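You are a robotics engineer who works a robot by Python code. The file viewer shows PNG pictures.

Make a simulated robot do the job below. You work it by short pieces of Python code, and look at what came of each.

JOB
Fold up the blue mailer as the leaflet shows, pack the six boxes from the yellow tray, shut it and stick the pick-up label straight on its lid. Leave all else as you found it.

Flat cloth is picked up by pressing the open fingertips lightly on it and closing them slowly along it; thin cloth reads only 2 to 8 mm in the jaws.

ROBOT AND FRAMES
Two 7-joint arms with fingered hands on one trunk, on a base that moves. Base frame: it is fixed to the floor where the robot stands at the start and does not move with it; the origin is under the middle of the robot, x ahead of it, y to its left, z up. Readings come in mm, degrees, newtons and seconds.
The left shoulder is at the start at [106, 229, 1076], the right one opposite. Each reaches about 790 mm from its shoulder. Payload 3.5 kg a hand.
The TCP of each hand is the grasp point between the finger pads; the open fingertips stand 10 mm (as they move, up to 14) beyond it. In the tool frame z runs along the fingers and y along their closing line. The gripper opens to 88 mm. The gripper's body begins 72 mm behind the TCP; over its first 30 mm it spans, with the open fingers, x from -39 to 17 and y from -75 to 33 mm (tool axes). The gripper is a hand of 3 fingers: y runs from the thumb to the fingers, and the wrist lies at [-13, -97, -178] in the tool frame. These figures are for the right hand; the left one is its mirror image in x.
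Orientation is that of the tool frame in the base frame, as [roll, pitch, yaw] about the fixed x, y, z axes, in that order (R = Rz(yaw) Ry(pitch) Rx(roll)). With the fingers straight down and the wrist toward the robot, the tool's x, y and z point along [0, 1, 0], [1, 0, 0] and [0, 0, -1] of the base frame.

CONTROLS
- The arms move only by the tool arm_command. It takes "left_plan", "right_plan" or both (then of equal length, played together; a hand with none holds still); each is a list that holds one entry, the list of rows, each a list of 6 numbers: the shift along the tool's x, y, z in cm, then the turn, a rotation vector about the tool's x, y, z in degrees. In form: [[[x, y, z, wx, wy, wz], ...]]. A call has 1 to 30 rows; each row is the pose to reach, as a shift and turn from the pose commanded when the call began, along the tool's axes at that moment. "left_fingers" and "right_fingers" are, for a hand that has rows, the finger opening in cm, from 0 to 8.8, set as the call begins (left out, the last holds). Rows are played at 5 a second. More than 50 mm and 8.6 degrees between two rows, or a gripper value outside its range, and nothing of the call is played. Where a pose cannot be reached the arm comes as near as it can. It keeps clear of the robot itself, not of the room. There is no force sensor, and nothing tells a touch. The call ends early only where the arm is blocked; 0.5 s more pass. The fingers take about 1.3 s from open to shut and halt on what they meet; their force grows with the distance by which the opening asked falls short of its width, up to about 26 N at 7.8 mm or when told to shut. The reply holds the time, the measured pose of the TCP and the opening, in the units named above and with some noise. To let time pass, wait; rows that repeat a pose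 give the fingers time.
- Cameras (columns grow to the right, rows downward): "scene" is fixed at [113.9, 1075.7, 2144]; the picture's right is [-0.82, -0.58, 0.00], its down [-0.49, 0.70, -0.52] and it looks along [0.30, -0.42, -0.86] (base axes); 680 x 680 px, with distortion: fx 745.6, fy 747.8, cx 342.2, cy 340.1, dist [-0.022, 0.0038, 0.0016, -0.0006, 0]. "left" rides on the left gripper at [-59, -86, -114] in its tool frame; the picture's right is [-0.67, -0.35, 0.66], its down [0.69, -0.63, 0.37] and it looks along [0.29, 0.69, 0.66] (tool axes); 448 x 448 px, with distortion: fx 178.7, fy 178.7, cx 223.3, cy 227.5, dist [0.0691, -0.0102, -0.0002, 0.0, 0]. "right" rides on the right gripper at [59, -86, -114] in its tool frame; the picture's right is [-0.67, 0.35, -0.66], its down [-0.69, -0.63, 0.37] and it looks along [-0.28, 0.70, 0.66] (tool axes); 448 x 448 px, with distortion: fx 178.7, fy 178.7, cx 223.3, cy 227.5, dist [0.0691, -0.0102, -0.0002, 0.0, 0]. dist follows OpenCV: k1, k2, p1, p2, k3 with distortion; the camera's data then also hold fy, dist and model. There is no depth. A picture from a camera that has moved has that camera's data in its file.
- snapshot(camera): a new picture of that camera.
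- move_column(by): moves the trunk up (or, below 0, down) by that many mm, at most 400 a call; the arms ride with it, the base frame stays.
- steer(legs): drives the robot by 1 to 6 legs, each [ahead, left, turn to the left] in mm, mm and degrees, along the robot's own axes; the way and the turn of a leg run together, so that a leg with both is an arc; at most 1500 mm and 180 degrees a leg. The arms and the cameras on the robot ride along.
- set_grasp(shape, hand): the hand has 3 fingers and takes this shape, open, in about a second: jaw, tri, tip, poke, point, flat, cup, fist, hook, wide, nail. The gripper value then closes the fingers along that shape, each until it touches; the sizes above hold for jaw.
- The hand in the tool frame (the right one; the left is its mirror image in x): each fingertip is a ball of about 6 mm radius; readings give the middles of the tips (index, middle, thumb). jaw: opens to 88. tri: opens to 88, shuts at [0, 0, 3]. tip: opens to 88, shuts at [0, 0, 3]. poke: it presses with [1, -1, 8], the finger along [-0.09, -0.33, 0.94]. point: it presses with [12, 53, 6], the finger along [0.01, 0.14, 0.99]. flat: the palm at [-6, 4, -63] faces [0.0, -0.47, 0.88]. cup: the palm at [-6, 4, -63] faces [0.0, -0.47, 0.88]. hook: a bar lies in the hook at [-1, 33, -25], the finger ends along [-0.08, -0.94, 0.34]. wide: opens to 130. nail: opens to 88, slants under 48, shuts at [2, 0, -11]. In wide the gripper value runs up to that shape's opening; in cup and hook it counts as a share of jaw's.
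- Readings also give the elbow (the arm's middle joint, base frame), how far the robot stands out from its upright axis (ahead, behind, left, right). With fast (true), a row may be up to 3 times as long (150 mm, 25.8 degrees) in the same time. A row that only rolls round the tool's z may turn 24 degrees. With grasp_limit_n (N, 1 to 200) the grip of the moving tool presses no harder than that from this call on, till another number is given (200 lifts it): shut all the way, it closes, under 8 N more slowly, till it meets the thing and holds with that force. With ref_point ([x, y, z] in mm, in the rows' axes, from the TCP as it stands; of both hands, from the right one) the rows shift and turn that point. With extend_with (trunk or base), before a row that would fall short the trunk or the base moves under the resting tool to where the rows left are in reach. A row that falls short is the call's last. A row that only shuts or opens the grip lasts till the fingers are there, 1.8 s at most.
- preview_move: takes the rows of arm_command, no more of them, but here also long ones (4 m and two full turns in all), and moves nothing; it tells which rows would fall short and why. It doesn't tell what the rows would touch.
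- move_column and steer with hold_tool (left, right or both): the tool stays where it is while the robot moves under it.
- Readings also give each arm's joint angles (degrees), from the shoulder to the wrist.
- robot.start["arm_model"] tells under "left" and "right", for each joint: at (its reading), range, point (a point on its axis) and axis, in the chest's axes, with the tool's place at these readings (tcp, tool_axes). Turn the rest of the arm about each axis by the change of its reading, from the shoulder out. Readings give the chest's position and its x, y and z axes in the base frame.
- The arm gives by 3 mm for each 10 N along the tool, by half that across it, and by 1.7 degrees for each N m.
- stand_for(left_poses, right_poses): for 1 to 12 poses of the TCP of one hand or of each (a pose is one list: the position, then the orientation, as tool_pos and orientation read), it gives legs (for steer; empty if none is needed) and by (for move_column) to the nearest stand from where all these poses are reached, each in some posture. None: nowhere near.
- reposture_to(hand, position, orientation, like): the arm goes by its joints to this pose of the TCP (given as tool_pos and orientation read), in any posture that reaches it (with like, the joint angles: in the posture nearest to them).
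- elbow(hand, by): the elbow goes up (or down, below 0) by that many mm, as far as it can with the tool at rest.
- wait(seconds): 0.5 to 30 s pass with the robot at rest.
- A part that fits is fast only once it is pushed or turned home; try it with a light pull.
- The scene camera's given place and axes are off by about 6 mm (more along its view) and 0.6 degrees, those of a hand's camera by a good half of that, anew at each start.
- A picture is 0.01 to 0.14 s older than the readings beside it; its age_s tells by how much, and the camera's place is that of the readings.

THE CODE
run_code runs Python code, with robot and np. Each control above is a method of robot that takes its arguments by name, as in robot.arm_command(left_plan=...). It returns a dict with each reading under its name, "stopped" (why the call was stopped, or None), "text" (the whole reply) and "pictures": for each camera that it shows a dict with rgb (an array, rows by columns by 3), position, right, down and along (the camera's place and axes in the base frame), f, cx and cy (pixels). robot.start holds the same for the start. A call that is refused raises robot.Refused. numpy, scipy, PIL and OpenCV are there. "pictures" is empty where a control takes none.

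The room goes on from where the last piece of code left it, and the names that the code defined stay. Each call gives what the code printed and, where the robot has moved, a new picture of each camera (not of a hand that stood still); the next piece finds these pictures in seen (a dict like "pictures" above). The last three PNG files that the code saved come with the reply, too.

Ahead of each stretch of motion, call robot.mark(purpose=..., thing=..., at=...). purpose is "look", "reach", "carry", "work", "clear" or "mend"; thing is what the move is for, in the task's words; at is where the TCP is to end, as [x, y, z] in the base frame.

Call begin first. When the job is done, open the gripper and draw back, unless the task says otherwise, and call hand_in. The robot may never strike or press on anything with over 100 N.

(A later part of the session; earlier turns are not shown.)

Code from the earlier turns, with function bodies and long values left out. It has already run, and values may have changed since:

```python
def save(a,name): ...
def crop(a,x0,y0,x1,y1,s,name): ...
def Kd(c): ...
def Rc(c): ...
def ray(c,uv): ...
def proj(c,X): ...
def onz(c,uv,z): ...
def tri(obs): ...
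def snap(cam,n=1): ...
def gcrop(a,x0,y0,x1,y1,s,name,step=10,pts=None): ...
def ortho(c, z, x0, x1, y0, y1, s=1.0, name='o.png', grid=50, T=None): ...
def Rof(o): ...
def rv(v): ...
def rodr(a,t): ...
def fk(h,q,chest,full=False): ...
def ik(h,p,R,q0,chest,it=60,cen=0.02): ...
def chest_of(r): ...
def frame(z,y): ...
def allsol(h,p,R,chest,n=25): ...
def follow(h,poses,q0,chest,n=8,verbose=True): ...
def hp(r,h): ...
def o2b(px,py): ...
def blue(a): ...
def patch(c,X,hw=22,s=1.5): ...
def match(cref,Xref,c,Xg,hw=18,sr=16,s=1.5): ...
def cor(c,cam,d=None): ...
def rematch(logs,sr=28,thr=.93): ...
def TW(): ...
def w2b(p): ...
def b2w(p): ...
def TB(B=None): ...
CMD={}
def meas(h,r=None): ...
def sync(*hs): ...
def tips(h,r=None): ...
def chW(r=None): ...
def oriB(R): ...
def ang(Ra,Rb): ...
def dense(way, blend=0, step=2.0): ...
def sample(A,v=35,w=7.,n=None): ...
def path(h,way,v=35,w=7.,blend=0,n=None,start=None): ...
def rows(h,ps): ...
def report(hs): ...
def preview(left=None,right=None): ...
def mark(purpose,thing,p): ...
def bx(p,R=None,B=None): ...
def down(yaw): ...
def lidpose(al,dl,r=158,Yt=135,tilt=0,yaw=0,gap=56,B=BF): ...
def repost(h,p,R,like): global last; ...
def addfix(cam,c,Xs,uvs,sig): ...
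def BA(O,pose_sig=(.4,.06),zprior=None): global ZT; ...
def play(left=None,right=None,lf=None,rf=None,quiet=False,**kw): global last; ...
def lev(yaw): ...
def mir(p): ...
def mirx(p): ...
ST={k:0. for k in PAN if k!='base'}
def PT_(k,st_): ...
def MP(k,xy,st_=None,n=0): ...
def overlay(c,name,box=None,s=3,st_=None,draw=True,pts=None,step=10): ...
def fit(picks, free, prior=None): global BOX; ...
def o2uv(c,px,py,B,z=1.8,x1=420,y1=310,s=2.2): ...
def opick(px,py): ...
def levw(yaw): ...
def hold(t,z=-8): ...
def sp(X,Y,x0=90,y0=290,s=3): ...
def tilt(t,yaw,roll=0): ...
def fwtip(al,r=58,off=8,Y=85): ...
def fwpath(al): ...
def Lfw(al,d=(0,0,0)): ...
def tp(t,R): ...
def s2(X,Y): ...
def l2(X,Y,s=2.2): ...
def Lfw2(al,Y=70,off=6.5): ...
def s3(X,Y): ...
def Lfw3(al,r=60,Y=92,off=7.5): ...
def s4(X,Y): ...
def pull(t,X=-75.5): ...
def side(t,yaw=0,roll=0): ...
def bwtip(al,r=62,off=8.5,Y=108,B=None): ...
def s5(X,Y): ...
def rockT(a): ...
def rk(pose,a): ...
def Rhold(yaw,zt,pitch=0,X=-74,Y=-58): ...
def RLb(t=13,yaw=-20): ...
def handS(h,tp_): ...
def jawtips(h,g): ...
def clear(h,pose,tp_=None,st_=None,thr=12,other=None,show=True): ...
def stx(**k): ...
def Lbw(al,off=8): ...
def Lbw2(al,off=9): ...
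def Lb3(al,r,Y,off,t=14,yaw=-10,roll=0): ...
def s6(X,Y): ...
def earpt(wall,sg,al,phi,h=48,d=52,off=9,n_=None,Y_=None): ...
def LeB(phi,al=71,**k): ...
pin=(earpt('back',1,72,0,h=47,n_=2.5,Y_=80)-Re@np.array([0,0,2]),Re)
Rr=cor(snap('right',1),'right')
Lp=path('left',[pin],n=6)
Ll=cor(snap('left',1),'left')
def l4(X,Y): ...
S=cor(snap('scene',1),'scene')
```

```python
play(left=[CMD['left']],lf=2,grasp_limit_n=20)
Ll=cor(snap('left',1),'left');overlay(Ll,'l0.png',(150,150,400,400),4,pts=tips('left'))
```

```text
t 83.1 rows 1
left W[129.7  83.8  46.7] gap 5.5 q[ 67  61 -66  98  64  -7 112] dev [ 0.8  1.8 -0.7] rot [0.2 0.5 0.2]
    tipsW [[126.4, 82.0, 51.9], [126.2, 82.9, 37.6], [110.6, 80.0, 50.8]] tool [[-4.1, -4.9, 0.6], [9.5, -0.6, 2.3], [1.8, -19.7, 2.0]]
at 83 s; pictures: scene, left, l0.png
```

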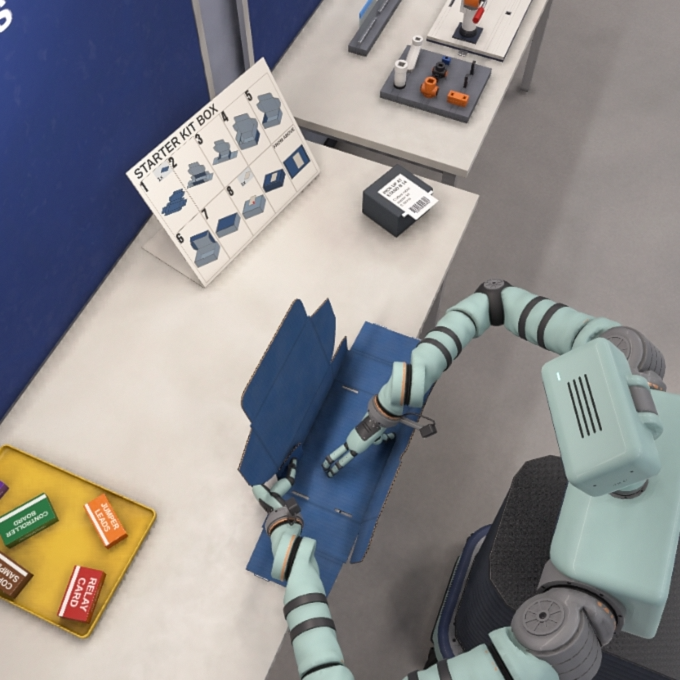

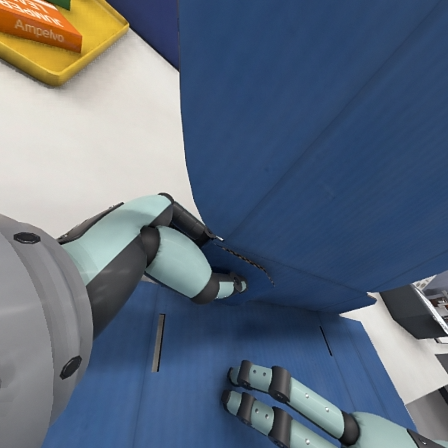

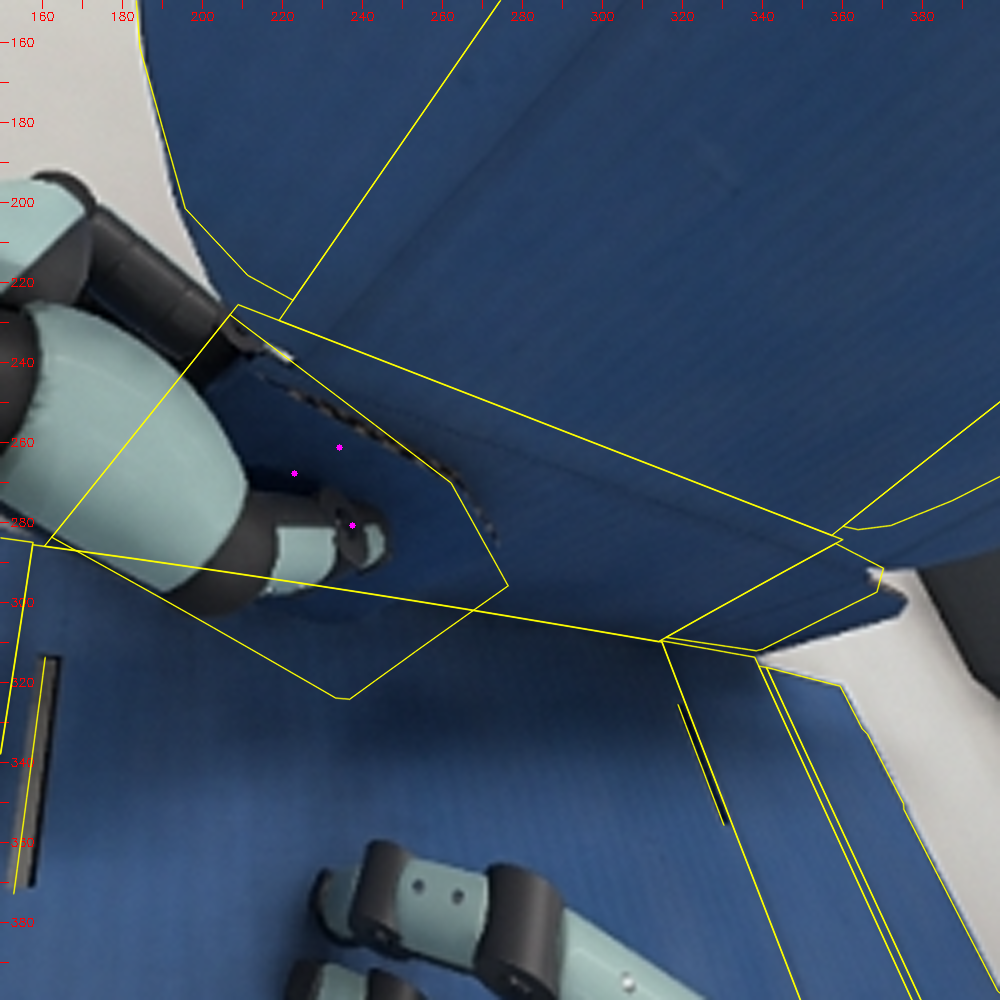

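```python
FI88=np.array([2.5,50.5,2.6])
def LeF(phi,al=67,**k):
    R=side(13,np.interp(phi,[0,90],[5,0]),np.interp(phi,[0,90],[14,20])); return earpt('front',1,al,phi,**k)-R@FI88,R
Lp1=path('left',[LeB(140,al=71,d=47,off=12)],n=5)
w2=[LeB(115,d=50,off=13),LeB(90,d=50,off=18),(LeB(80,d=55,off=55)[0],side(12,2,-10)),(np.array([0,218,58.]),side(13,4,3)),(LeF(0,d=95,off=22)[0],LeF(0)[1]),LeF(0,d=60,off=18)]
Lp2=path('left',w2,v=34,w=7,blend=14,start=Lp1[-1])
s_=stx(back=71,eBL=88,front=66,eFL=-5)
for p in Lp2: clear('left',p,88,st_=s_,thr=8)
Lp=Lp1+Lp2; print(len(Lp)); t=preview(left=Lp)
```

```text
thb-eBL -8
    thbT-eBL 5
    
    
    
    
    
    
    
    
    
    
    idx-eFL 2, idxT-eFL 3, mid-eFL 5, midT-eFL 6
    idx-eFL -0, mid-eFL 3, idxT-eFL 3, midT-eFL 5
19
every row is in reach
at 83 s; pictures: scene
```

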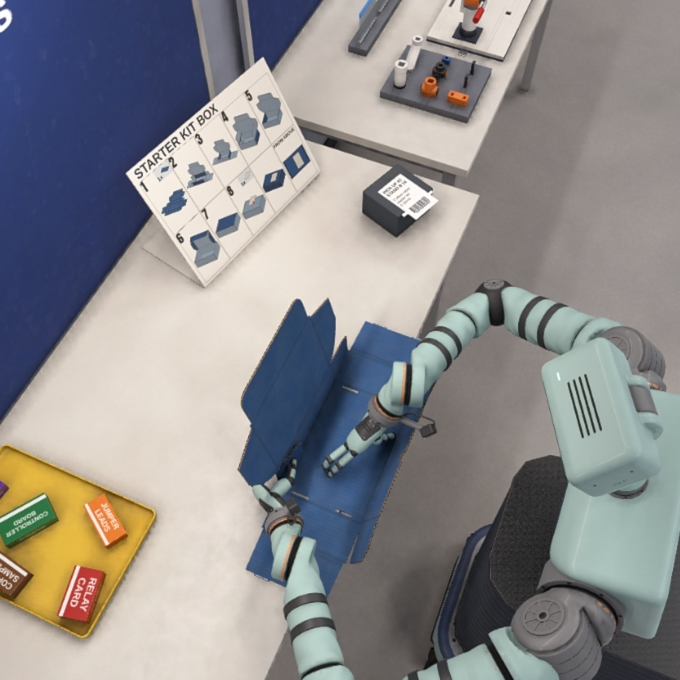

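```python
w2[-2]=(LeF(0,d=95,off=30)[0],LeF(0)[1]); w2[-1]=LeF(0,d=62,off=26)
Lp=Lp1+path('left',w2,v=34,w=7,blend=14,start=Lp1[-1])
mark('reach','blue mailer left front ear',Lp[-1][0]); play(left=Lp,lf=88)
ST.update(back=71,eBL=88,eFL=-3)
Ll=cor(snap('left',1),'left');overlay(Ll,'l0.png',s=2.2,pts=tips('left'))
S=cor(snap('scene',1),'scene');overlay(S,'s0.png',(180,270,480,630),3,pts=tips('left'))
```

```text
t 87.7 rows 19
left W[-139.6  184.2   27.4] gap 86.9 q[ 46  94 -91 135  60  54  32] dev [-0.5  0.2  0.8] rot [0.  0.5 0. ]
    tipsW [[-95.4, 181.2, 42.2], [-87.8, 185.4, 28.1], [-187.7, 182.4, 15.7]] tool [[-5.3, 46.3, 3.3], [10.7, 50.6, 3.0], [0.3, -49.6, 0.4]]
at 88 s; pictures: scene, left, l0.png, s0.png
```

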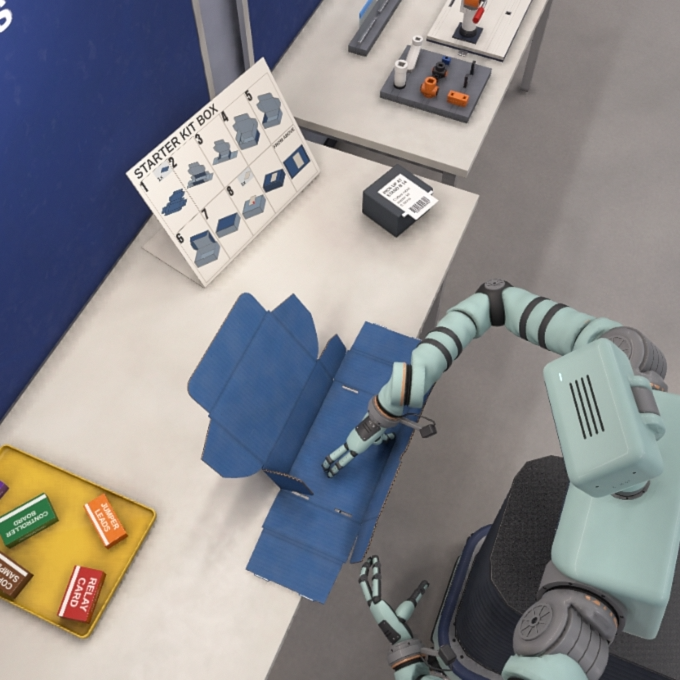

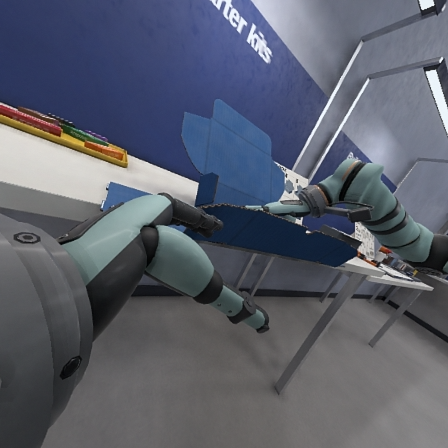

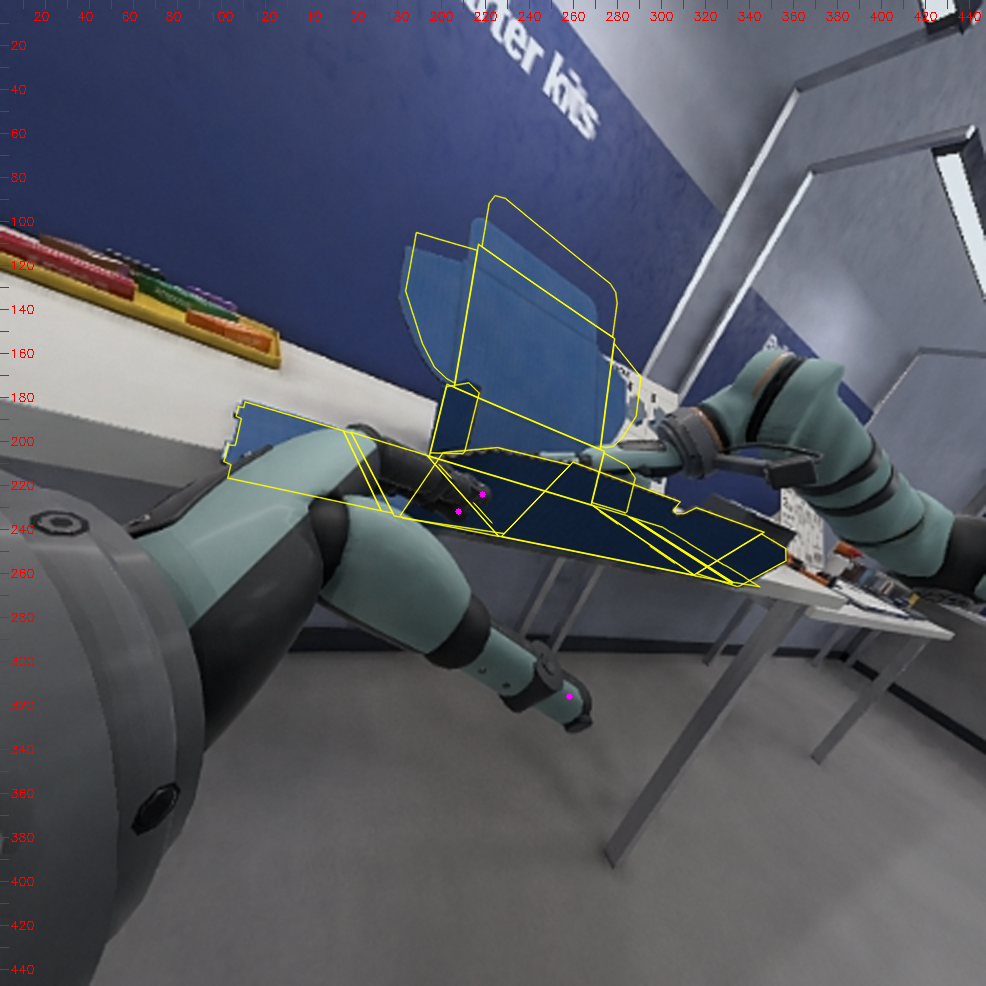

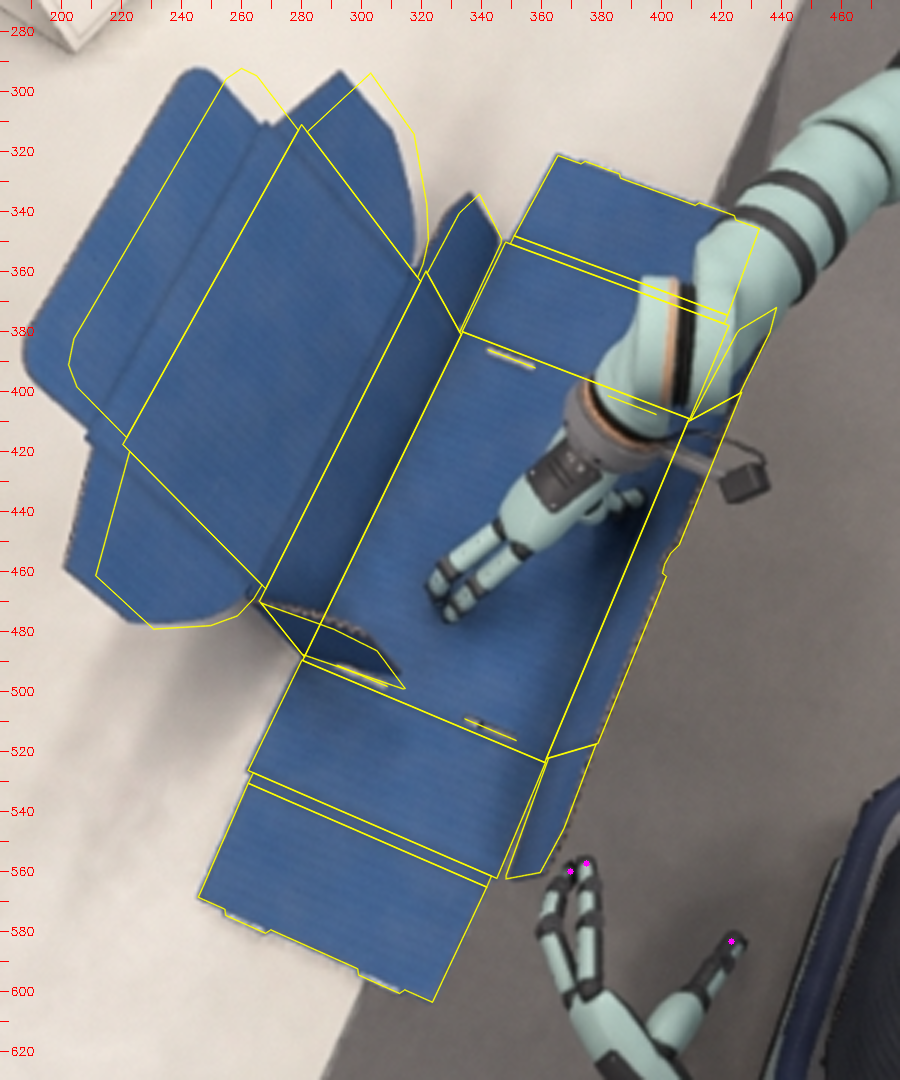

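```python
def s7(X,Y): return sp(X,Y,180,270,3)
ST['eFL']=-5
fit([(S,'dR',(286,-180),s7(340,70)),(S,'dL',(286,180),s7(63,567)),(S,'eBR',(138,-199.5),s7(471,191)),(S,'eBL',(86,199),s7(403,676)),(S,'eBL',(150.5,174),s7(336,617)),(S,'eBL',(154,122.5),s7(249,598)),(S,'eFL',(-138,199.5),s7(549,878)),(Ll,'front',(-156.5,-11),l2(709,501)),(Ll,'dL',(286,180),l2(406,247))],['back','lid','eBL','front'])
sync('left')
alF=ST['front']
Lp=path('left',[LeF(f,al=alF+2 if f<100 else alF+2-(f-100)*.15,d=np.interp(f,[0,140],[58,49]),off=np.interp(f,[0,40],[11,9])) for f in range(0,143,4)],v=18,w=6)
Re=LeF(142)[1]; pinF=(earpt('front',1,alF+4,0,h=47,n_=0,Y_=80)-Re@np.array([0,0,2]),Re)
for f in(60,100,140): clear('left',LeF(f,al=alF,d=52),88,st_=stx(eFL=f),other=('right',meas('right')),thr=8)
t=preview(left=Lp+[pinF])
```

```text
{'back': 66.3, 'lid': -12.5, 'eBL': 92.1, 'front': 62.4} res [[-0.2, 0.6], [0.2, 0.4], [0.5, 0.5], [0.2, -0.3], [-3.7, 0.1], [1.0, 0.6], [-0.3, -0.5], [-4.5, 4.9], [-0.3, -0.1]]
    idxT-eFL -0, idx-eFL 3, midT-eFL 4, mid-eFL 7
    idxT-eFL 1, midT-eFL 3, idx-eFL 5, mid-eFL 8
    idxT-eFL 2, midT-eFL 2, idx-eFL 5, mid-eFL 5
every row is in reach
at 88 s; pictures: scene
```

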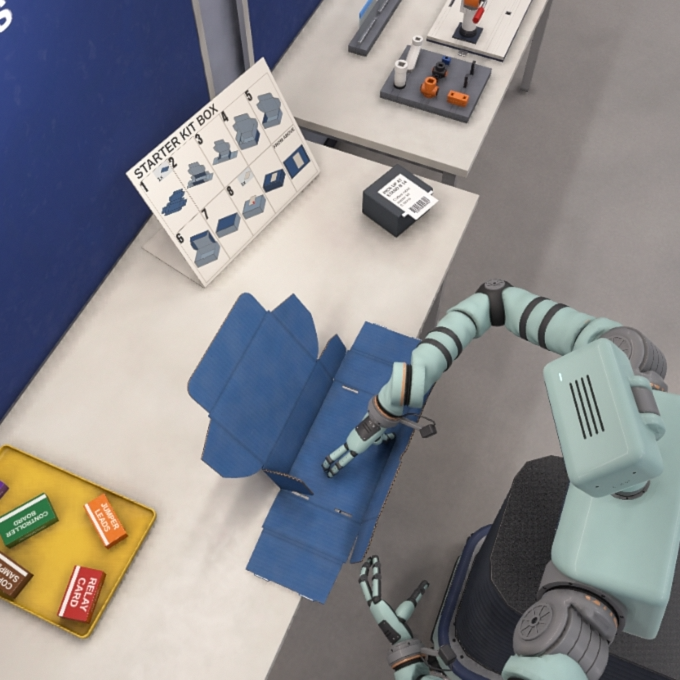

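```python
alF=65;ST['front']=65
Lp=path('left',[LeF(f,al=alF+2 if f<100 else alF+2-(f-100)*.1,d=np.interp(f,[0,140],[58,49]),off=np.interp(f,[0,40],[11,9])) for f in range(0,143,4)],v=18,w=6)
Re=LeF(142)[1]; pinF=(earpt('front',1,alF+6,0,h=47,n_=0,Y_=80)-Re@np.array([0,0,2]),Re)
mark('work','blue mailer left front ear',pinF[0]); play(left=Lp)
play(left=path('left',[pinF],n=6),lf=2,grasp_limit_n=22)
ST.update(eFL=175,front=72)
Ll=cor(snap('left',1),'left');overlay(Ll,'l0.png',s=2.2,pts=tips('left'))
S=cor(snap('scene',1),'scene');overlay(S,'s0.png',(280,430,440,590),5,pts=tips('left'))
```

```text
t 90.2 rows 10
left W[-81.8  97.3  48.7] gap 87.6 q[ 54  78 -82 131  78  40  24] dev [0.2 1.2 0.9] rot [-0.  -0.3  0.2]
    tipsW [[-36.5, 90.8, 69.7], [-32.4, 92.9, 56.9], [-128.3, 100.6, 31.6]] tool [[-5.0, 50.1, 1.8], [8.6, 49.5, 2.6], [0.3, -49.6, 0.4]]
t 91.9 rows 6
left W[-60.2  80.3  47.7] gap 57.4 q[ 56  74 -81 128  82  38  23] dev [ 1.2 -1.   1.3] rot [ 0.  -0.2  0.2]
    tipsW [[-14.9, 73.8, 68.7], [-11.4, 74.3, 55.8], [-79.3, 80.1, 41.6]] tool [[-5.0, 50.1, 1.8], [8.1, 49.0, 4.2], [-1.1, -19.9, 1.4]]
at 93 s; pictures: scene, left, l0.png, s0.png
```

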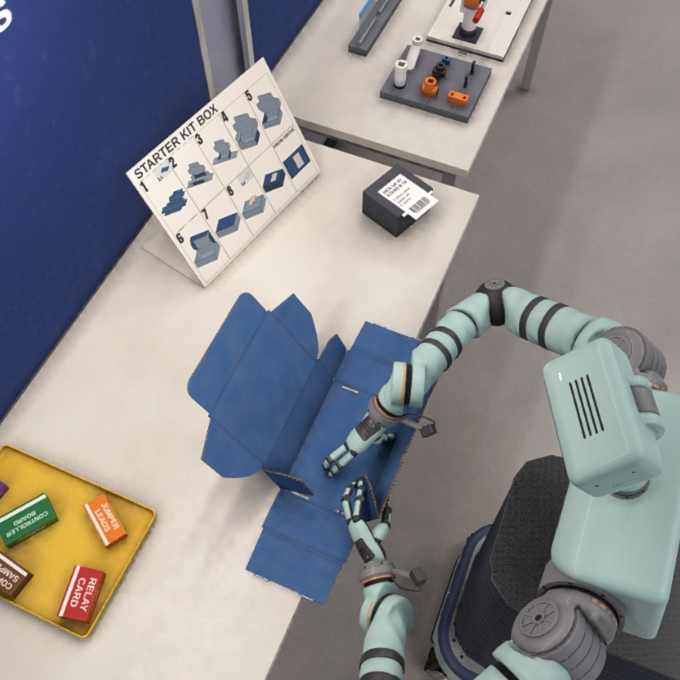

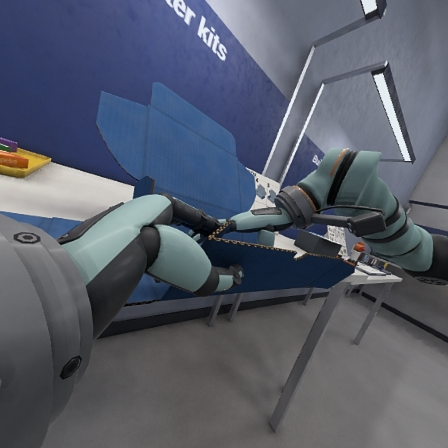

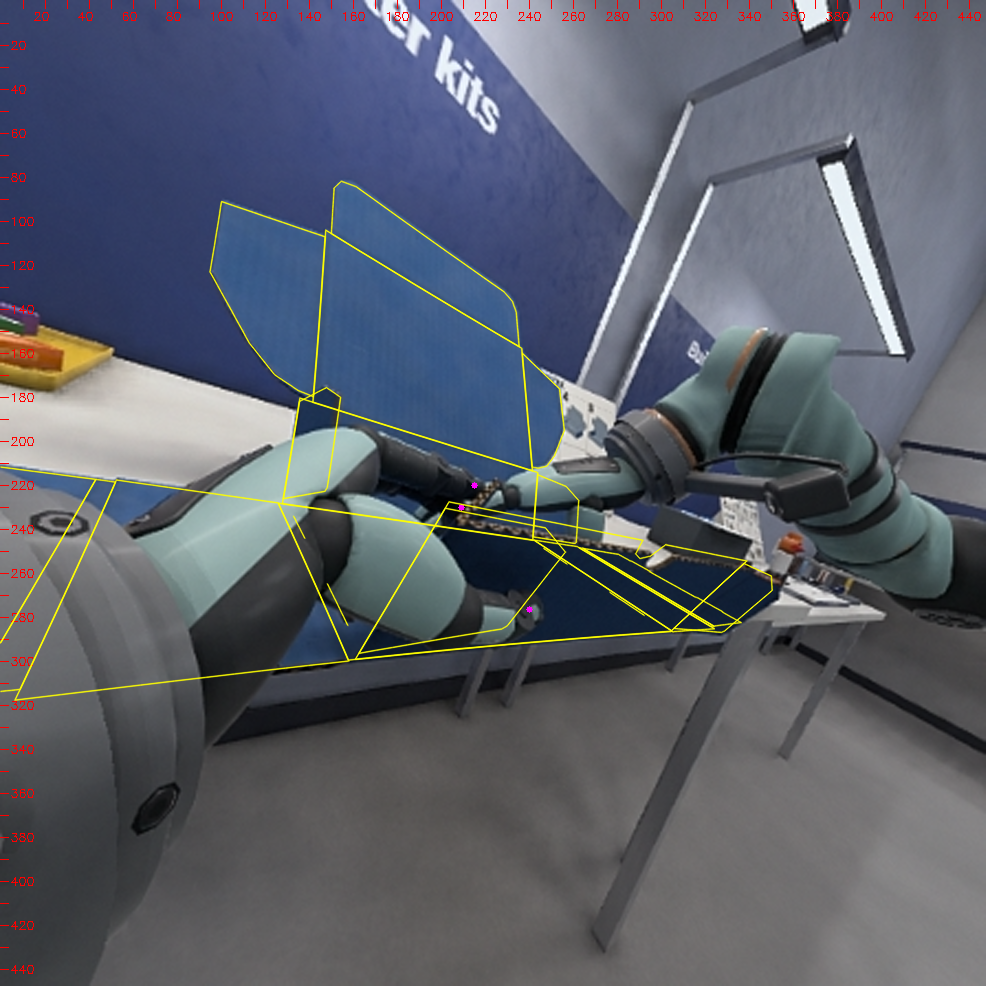

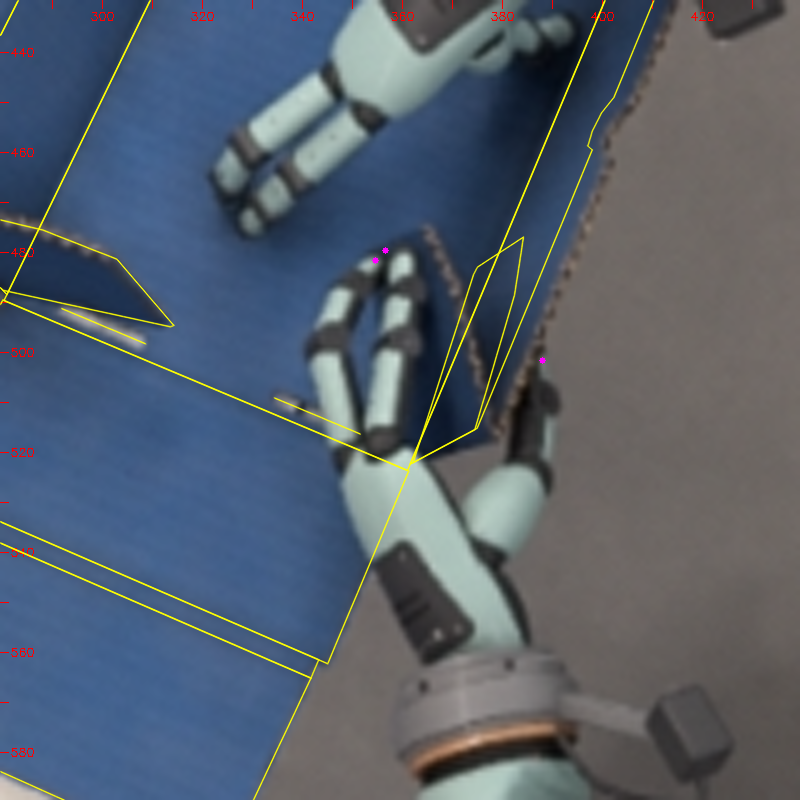

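```python
play(left=[CMD['left']],lf=0,grasp_limit_n=22)
S=cor(snap('scene',1),'scene');overlay(S,'s0.png',(280,430,440,590),5,pts=tips('left'))
```

```text
t 93.8 rows 1
left W[-60.5  79.9  47.5] gap 50.8 q[ 56  74 -81 128  82  38  23] dev [ 0.9 -1.3  1.1] rot [-0.  -0.3  0.1]
    tipsW [[-24.8, 70.7, 64.8], [-17.4, 75.4, 52.3], [-68.5, 80.5, 44.4]] tool [[-5.5, 40.1, 5.2], [9.5, 42.4, 3.4], [0.1, -8.6, 0.1]]
at 94 s; pictures: scene, left, s0.png
```

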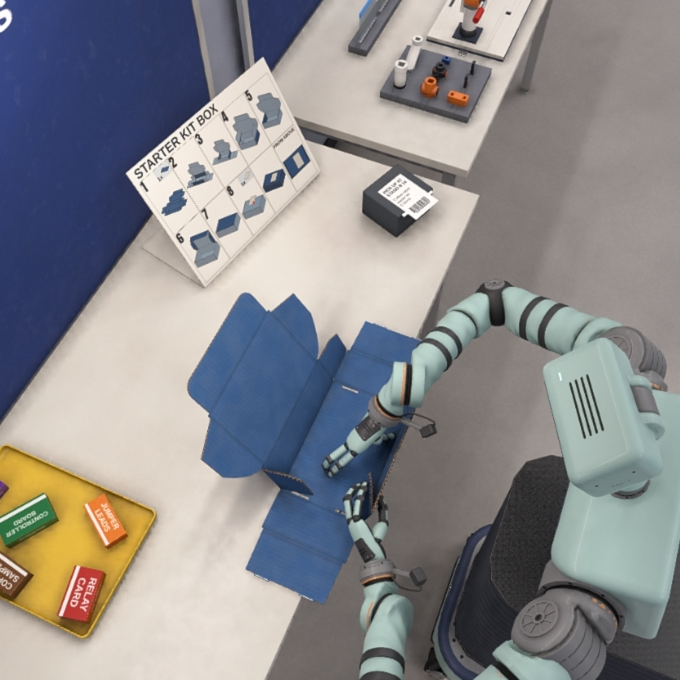

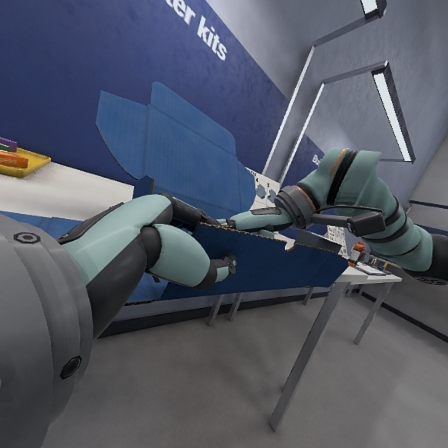

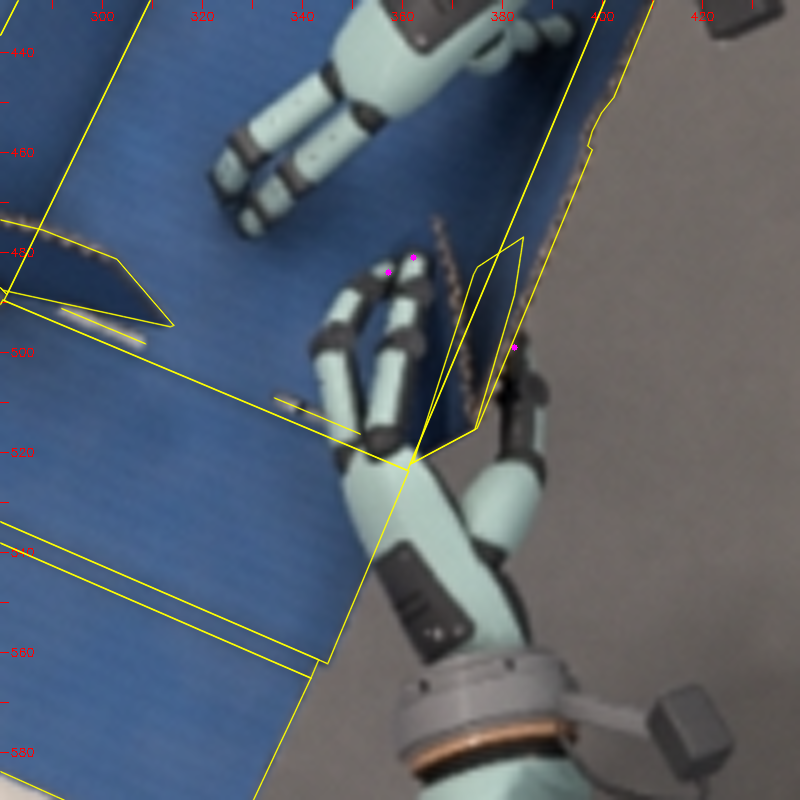

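```python
last=robot.wait(seconds=1.2); report(['left'])
S=cor(snap('scene',1),'scene');overlay(S,'s0.png',(280,430,440,590),5,pts=tips('left'))
```

```text
left W[-61.7  80.9  48.4] gap 11.3 q[ 56  74 -81 128  82  38  23] dev [-0.3 -0.4  2. ] rot [-0.  -0.2  0.3]
    tipsW [[-38.4, 75.2, 60.7], [-37.9, 79.6, 46.2], [-54.4, 79.5, 51.7]] tool [[-4.4, 26.5, 2.9], [9.9, 21.8, 1.9], [-0.8, 8.1, 0.6]]
at 96 s; pictures: scene, left, s0.png
```

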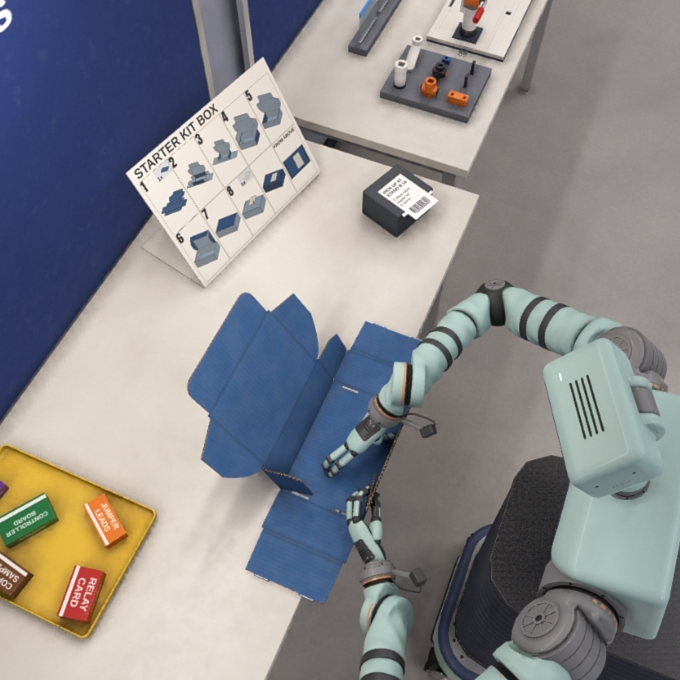

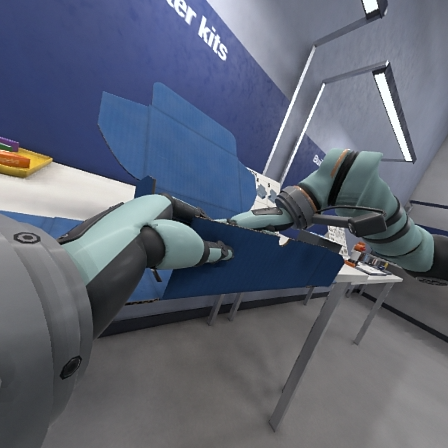

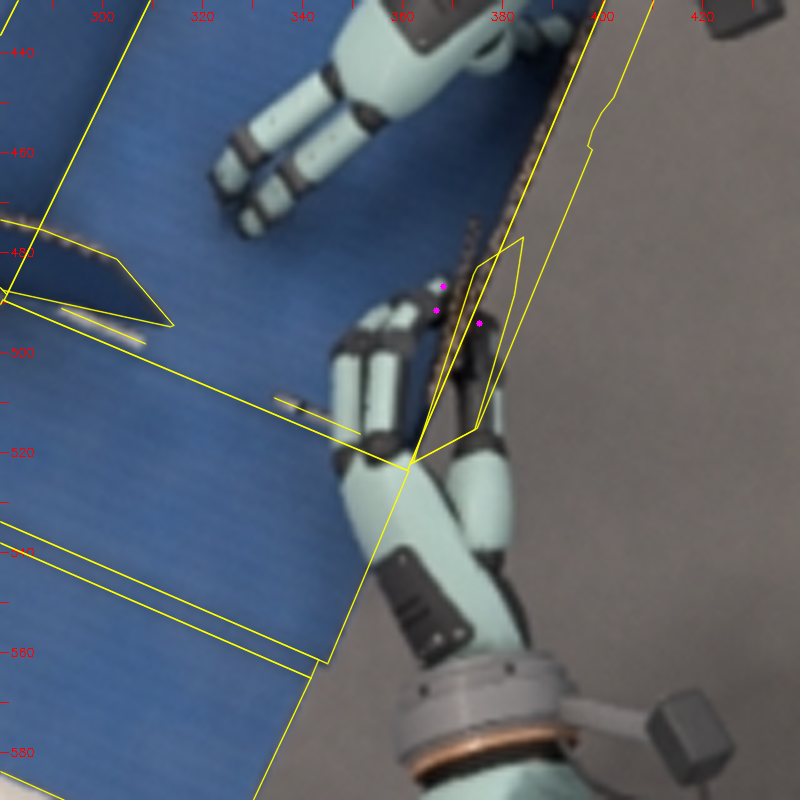

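```python
ST.update(eFL=90,front=66)
RH3=side(8,0,5.5); print(RH3@np.array([9.5,50.5,3]),RH3@np.array([.3,-50,1]))
def H3(z,X=0,Y=108): return bx([X,Y,z],RH3)
Lp1=path('left',[LeF(140,al=68,d=47,off=12)],n=5)
w2=[LeF(115,al=66,d=50,off=13),LeF(90,al=66,d=50,off=19),(bx([-70,146,88]),side(11,0,14)),H3(110,-15,128),H3(106)]
Lp2=path('left',w2,v=30,w=7,blend=12,start=Lp1[-1])
for p in Lp2: clear('left',p,88,thr=10,other=('right',meas('right')))
Lp=Lp1+Lp2; print(len(Lp)); t=preview(left=Lp)
if 'every row' in t:
    mark('reach','blue mailer left ears',Lp[-1][0]); play(left=Lp,lf=88,grasp_limit_n=200)
    Ll=cor(snap('left',1),'left');overlay(Ll,'l0.png',s=2.2,pts=tips('left'))
    S=cor(snap('scene',1),'scene');overlay(S,'s0.png',(180,270,480,630),3,pts=tips('left'))
    Rr=cor(snap('right',1),'right');overlay(Rr,'r0.png',(120,0,400,260),3.5,pts=tips('left'))
```

```text
[51.18 -2.33 -4.99] [-49.74  -0.28  -5.18]
    idx-eFL -7, mid-eFL -7, midT-eFL 7, idxT-eFL 9
    idxT-eFL -0, midT-eFL 3, idx-eFL 4, mid-eFL 7
    
    
    
    
    
    
13
every row is in reach
t 99.2 rows 13
left W[ 34.8 107.2 106.6] gap 82.8 q[ 71  78 -80 118  88  25  57] dev [-0.5 -0.4  0.6] rot [ 0.1 -0.2  0. ]
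    tipsW [[84.3, 104.3, 115.6], [86.0, 105.2, 102.2], [-14.6, 106.5, 100.7]] tool [[-4.4, 50.2, 1.8], [9.1, 50.6, 2.9], [0.8, -49.7, 1.3]]
at 99 s; pictures: scene, left, l0.png, s0.png, r0.png
```

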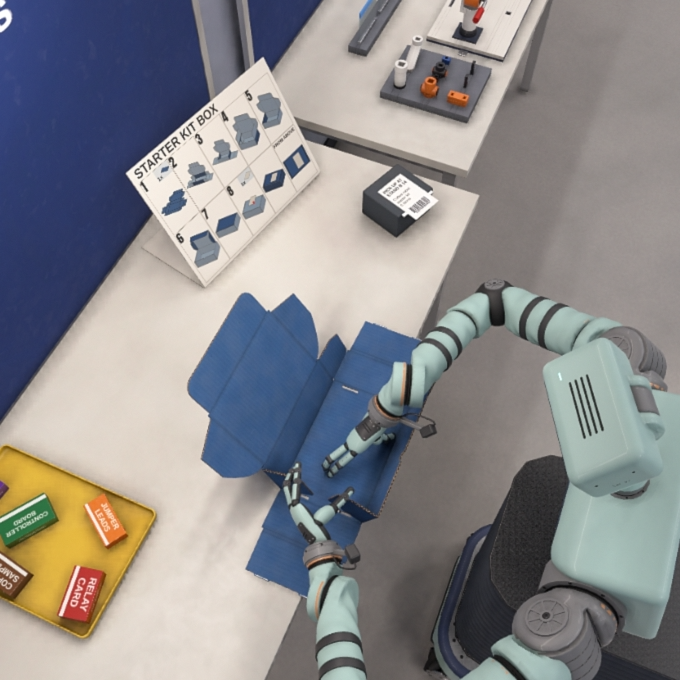

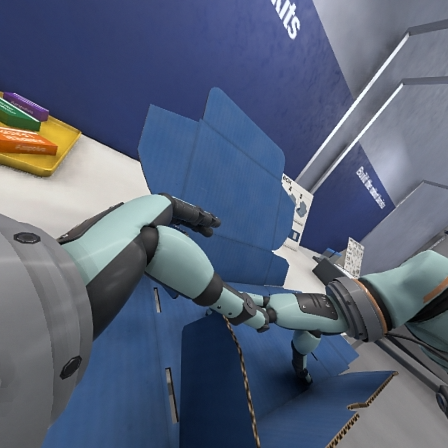

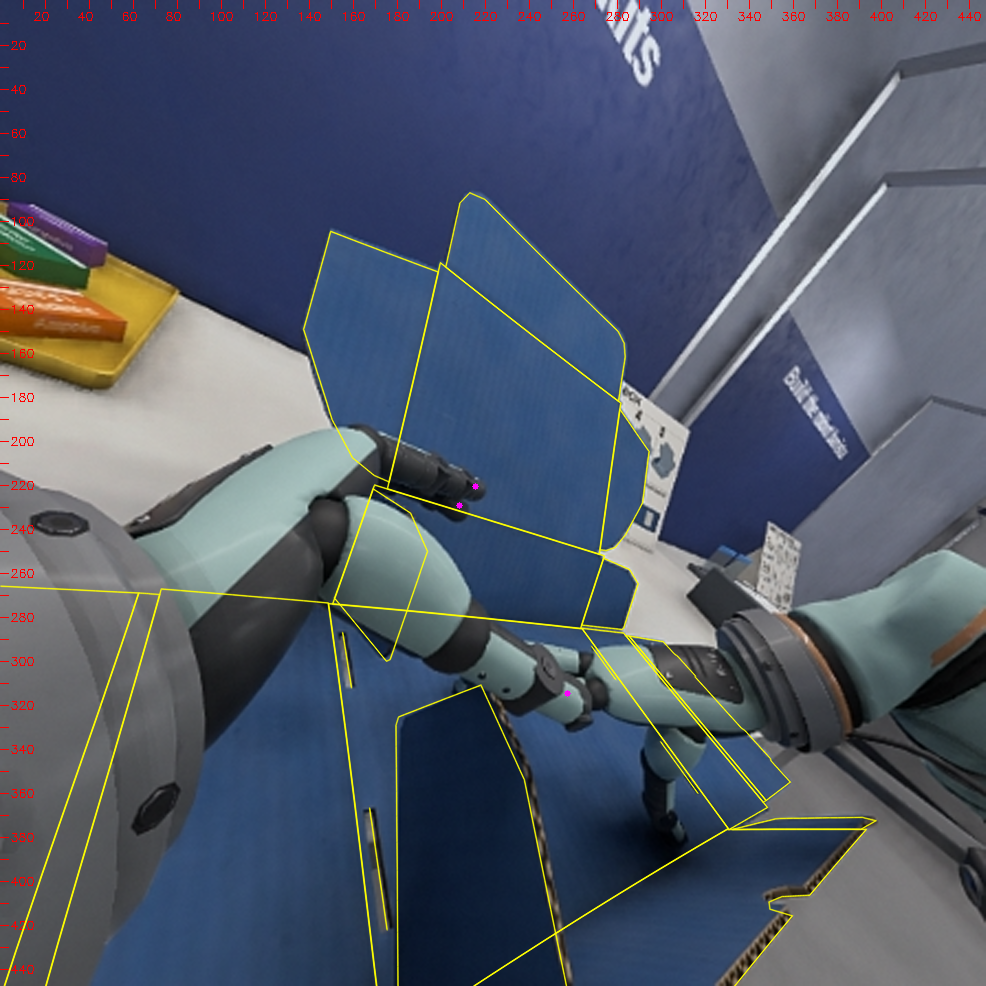

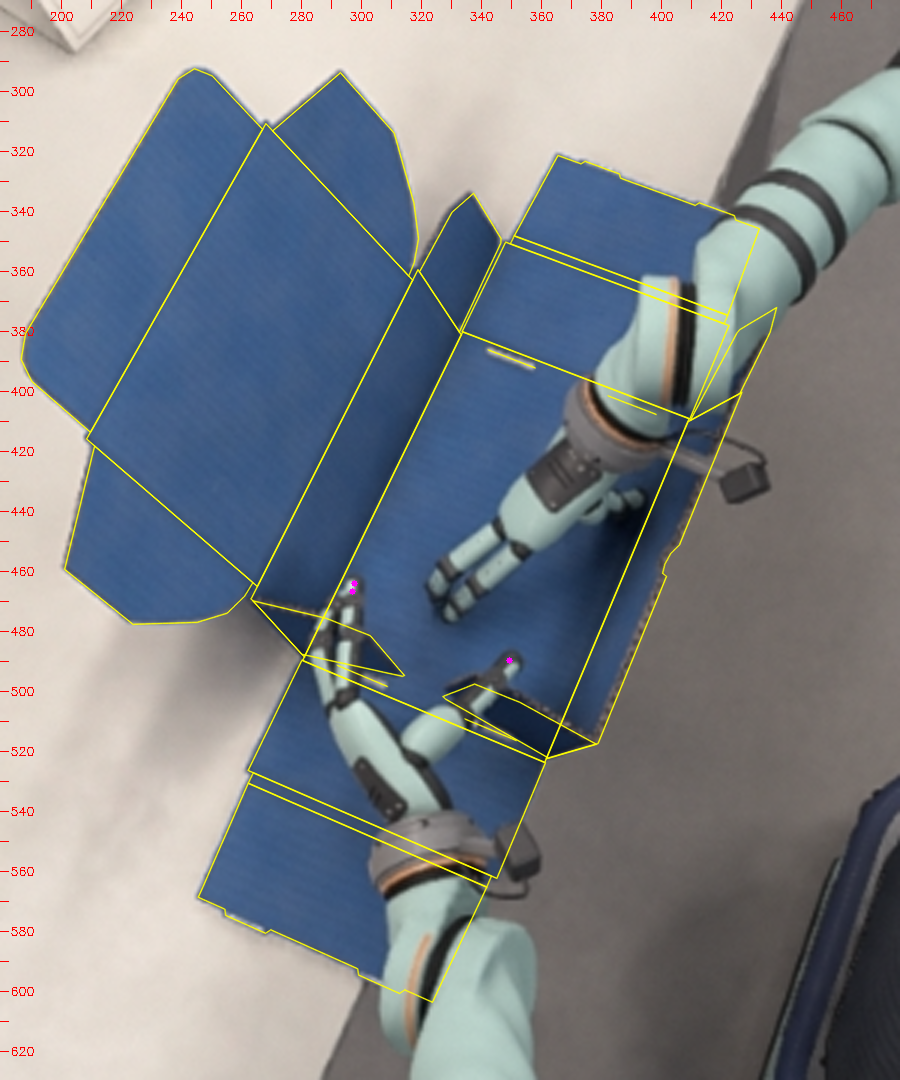

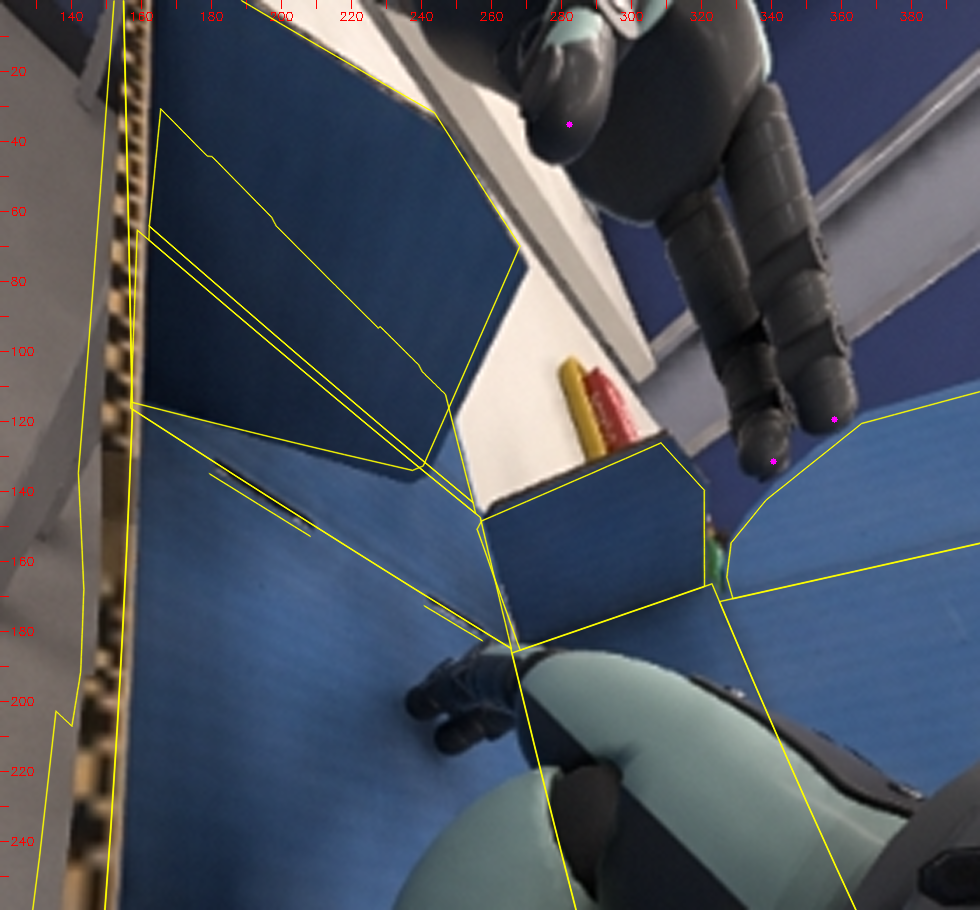

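```python
sync('left')
mark('work','blue mailer left ears',H3(76)[0])
play(left=[H3(99),H3(94),H3(92)],quiet=False)
play(left=[H3(z) for z in np.linspace(91.3,83.5,7)],lf=54)
ST.update(front=77,back=77)
Ll=cor(snap('left',1),'left');overlay(Ll,'l0.png',s=2.2,pts=tips('left'))
Rr=cor(snap('right',1),'right');overlay(Rr,'r0.png',(120,0,400,260),3.5,pts=tips('left'))
```

```text
t 100.2 rows 3
left W[ 36.  108.1  94.3] gap 82.8 q[ 71  76 -83 117  84  28  58] dev [0.7 0.4 2.3] rot [-0.3 -0.1  0.2]
    tipsW [[85.5, 105.4, 103.2], [86.6, 105.3, 91.3], [-14.0, 107.8, 91.0]] tool [[-4.4, 50.2, 1.8], [7.4, 50.1, 3.5], [-1.6, -50.1, 0.4]]
t 102.1 rows 7
left W[ 33.8 108.6  86.8] gap 56.4 q[ 70  76 -83 116  83  28  58] dev [-1.4  1.   3.3] rot [-0.  -0.2  0.1]
    tipsW [[66.2, 105.1, 94.1], [68.7, 106.1, 82.2], [-0.9, 105.8, 86.0]] tool [[-4.5, 33.0, 2.7], [7.6, 34.3, 3.4], [-3.1, -34.6, 2.7]]
at 102 s; pictures: scene, left, l0.png, r0.png
```

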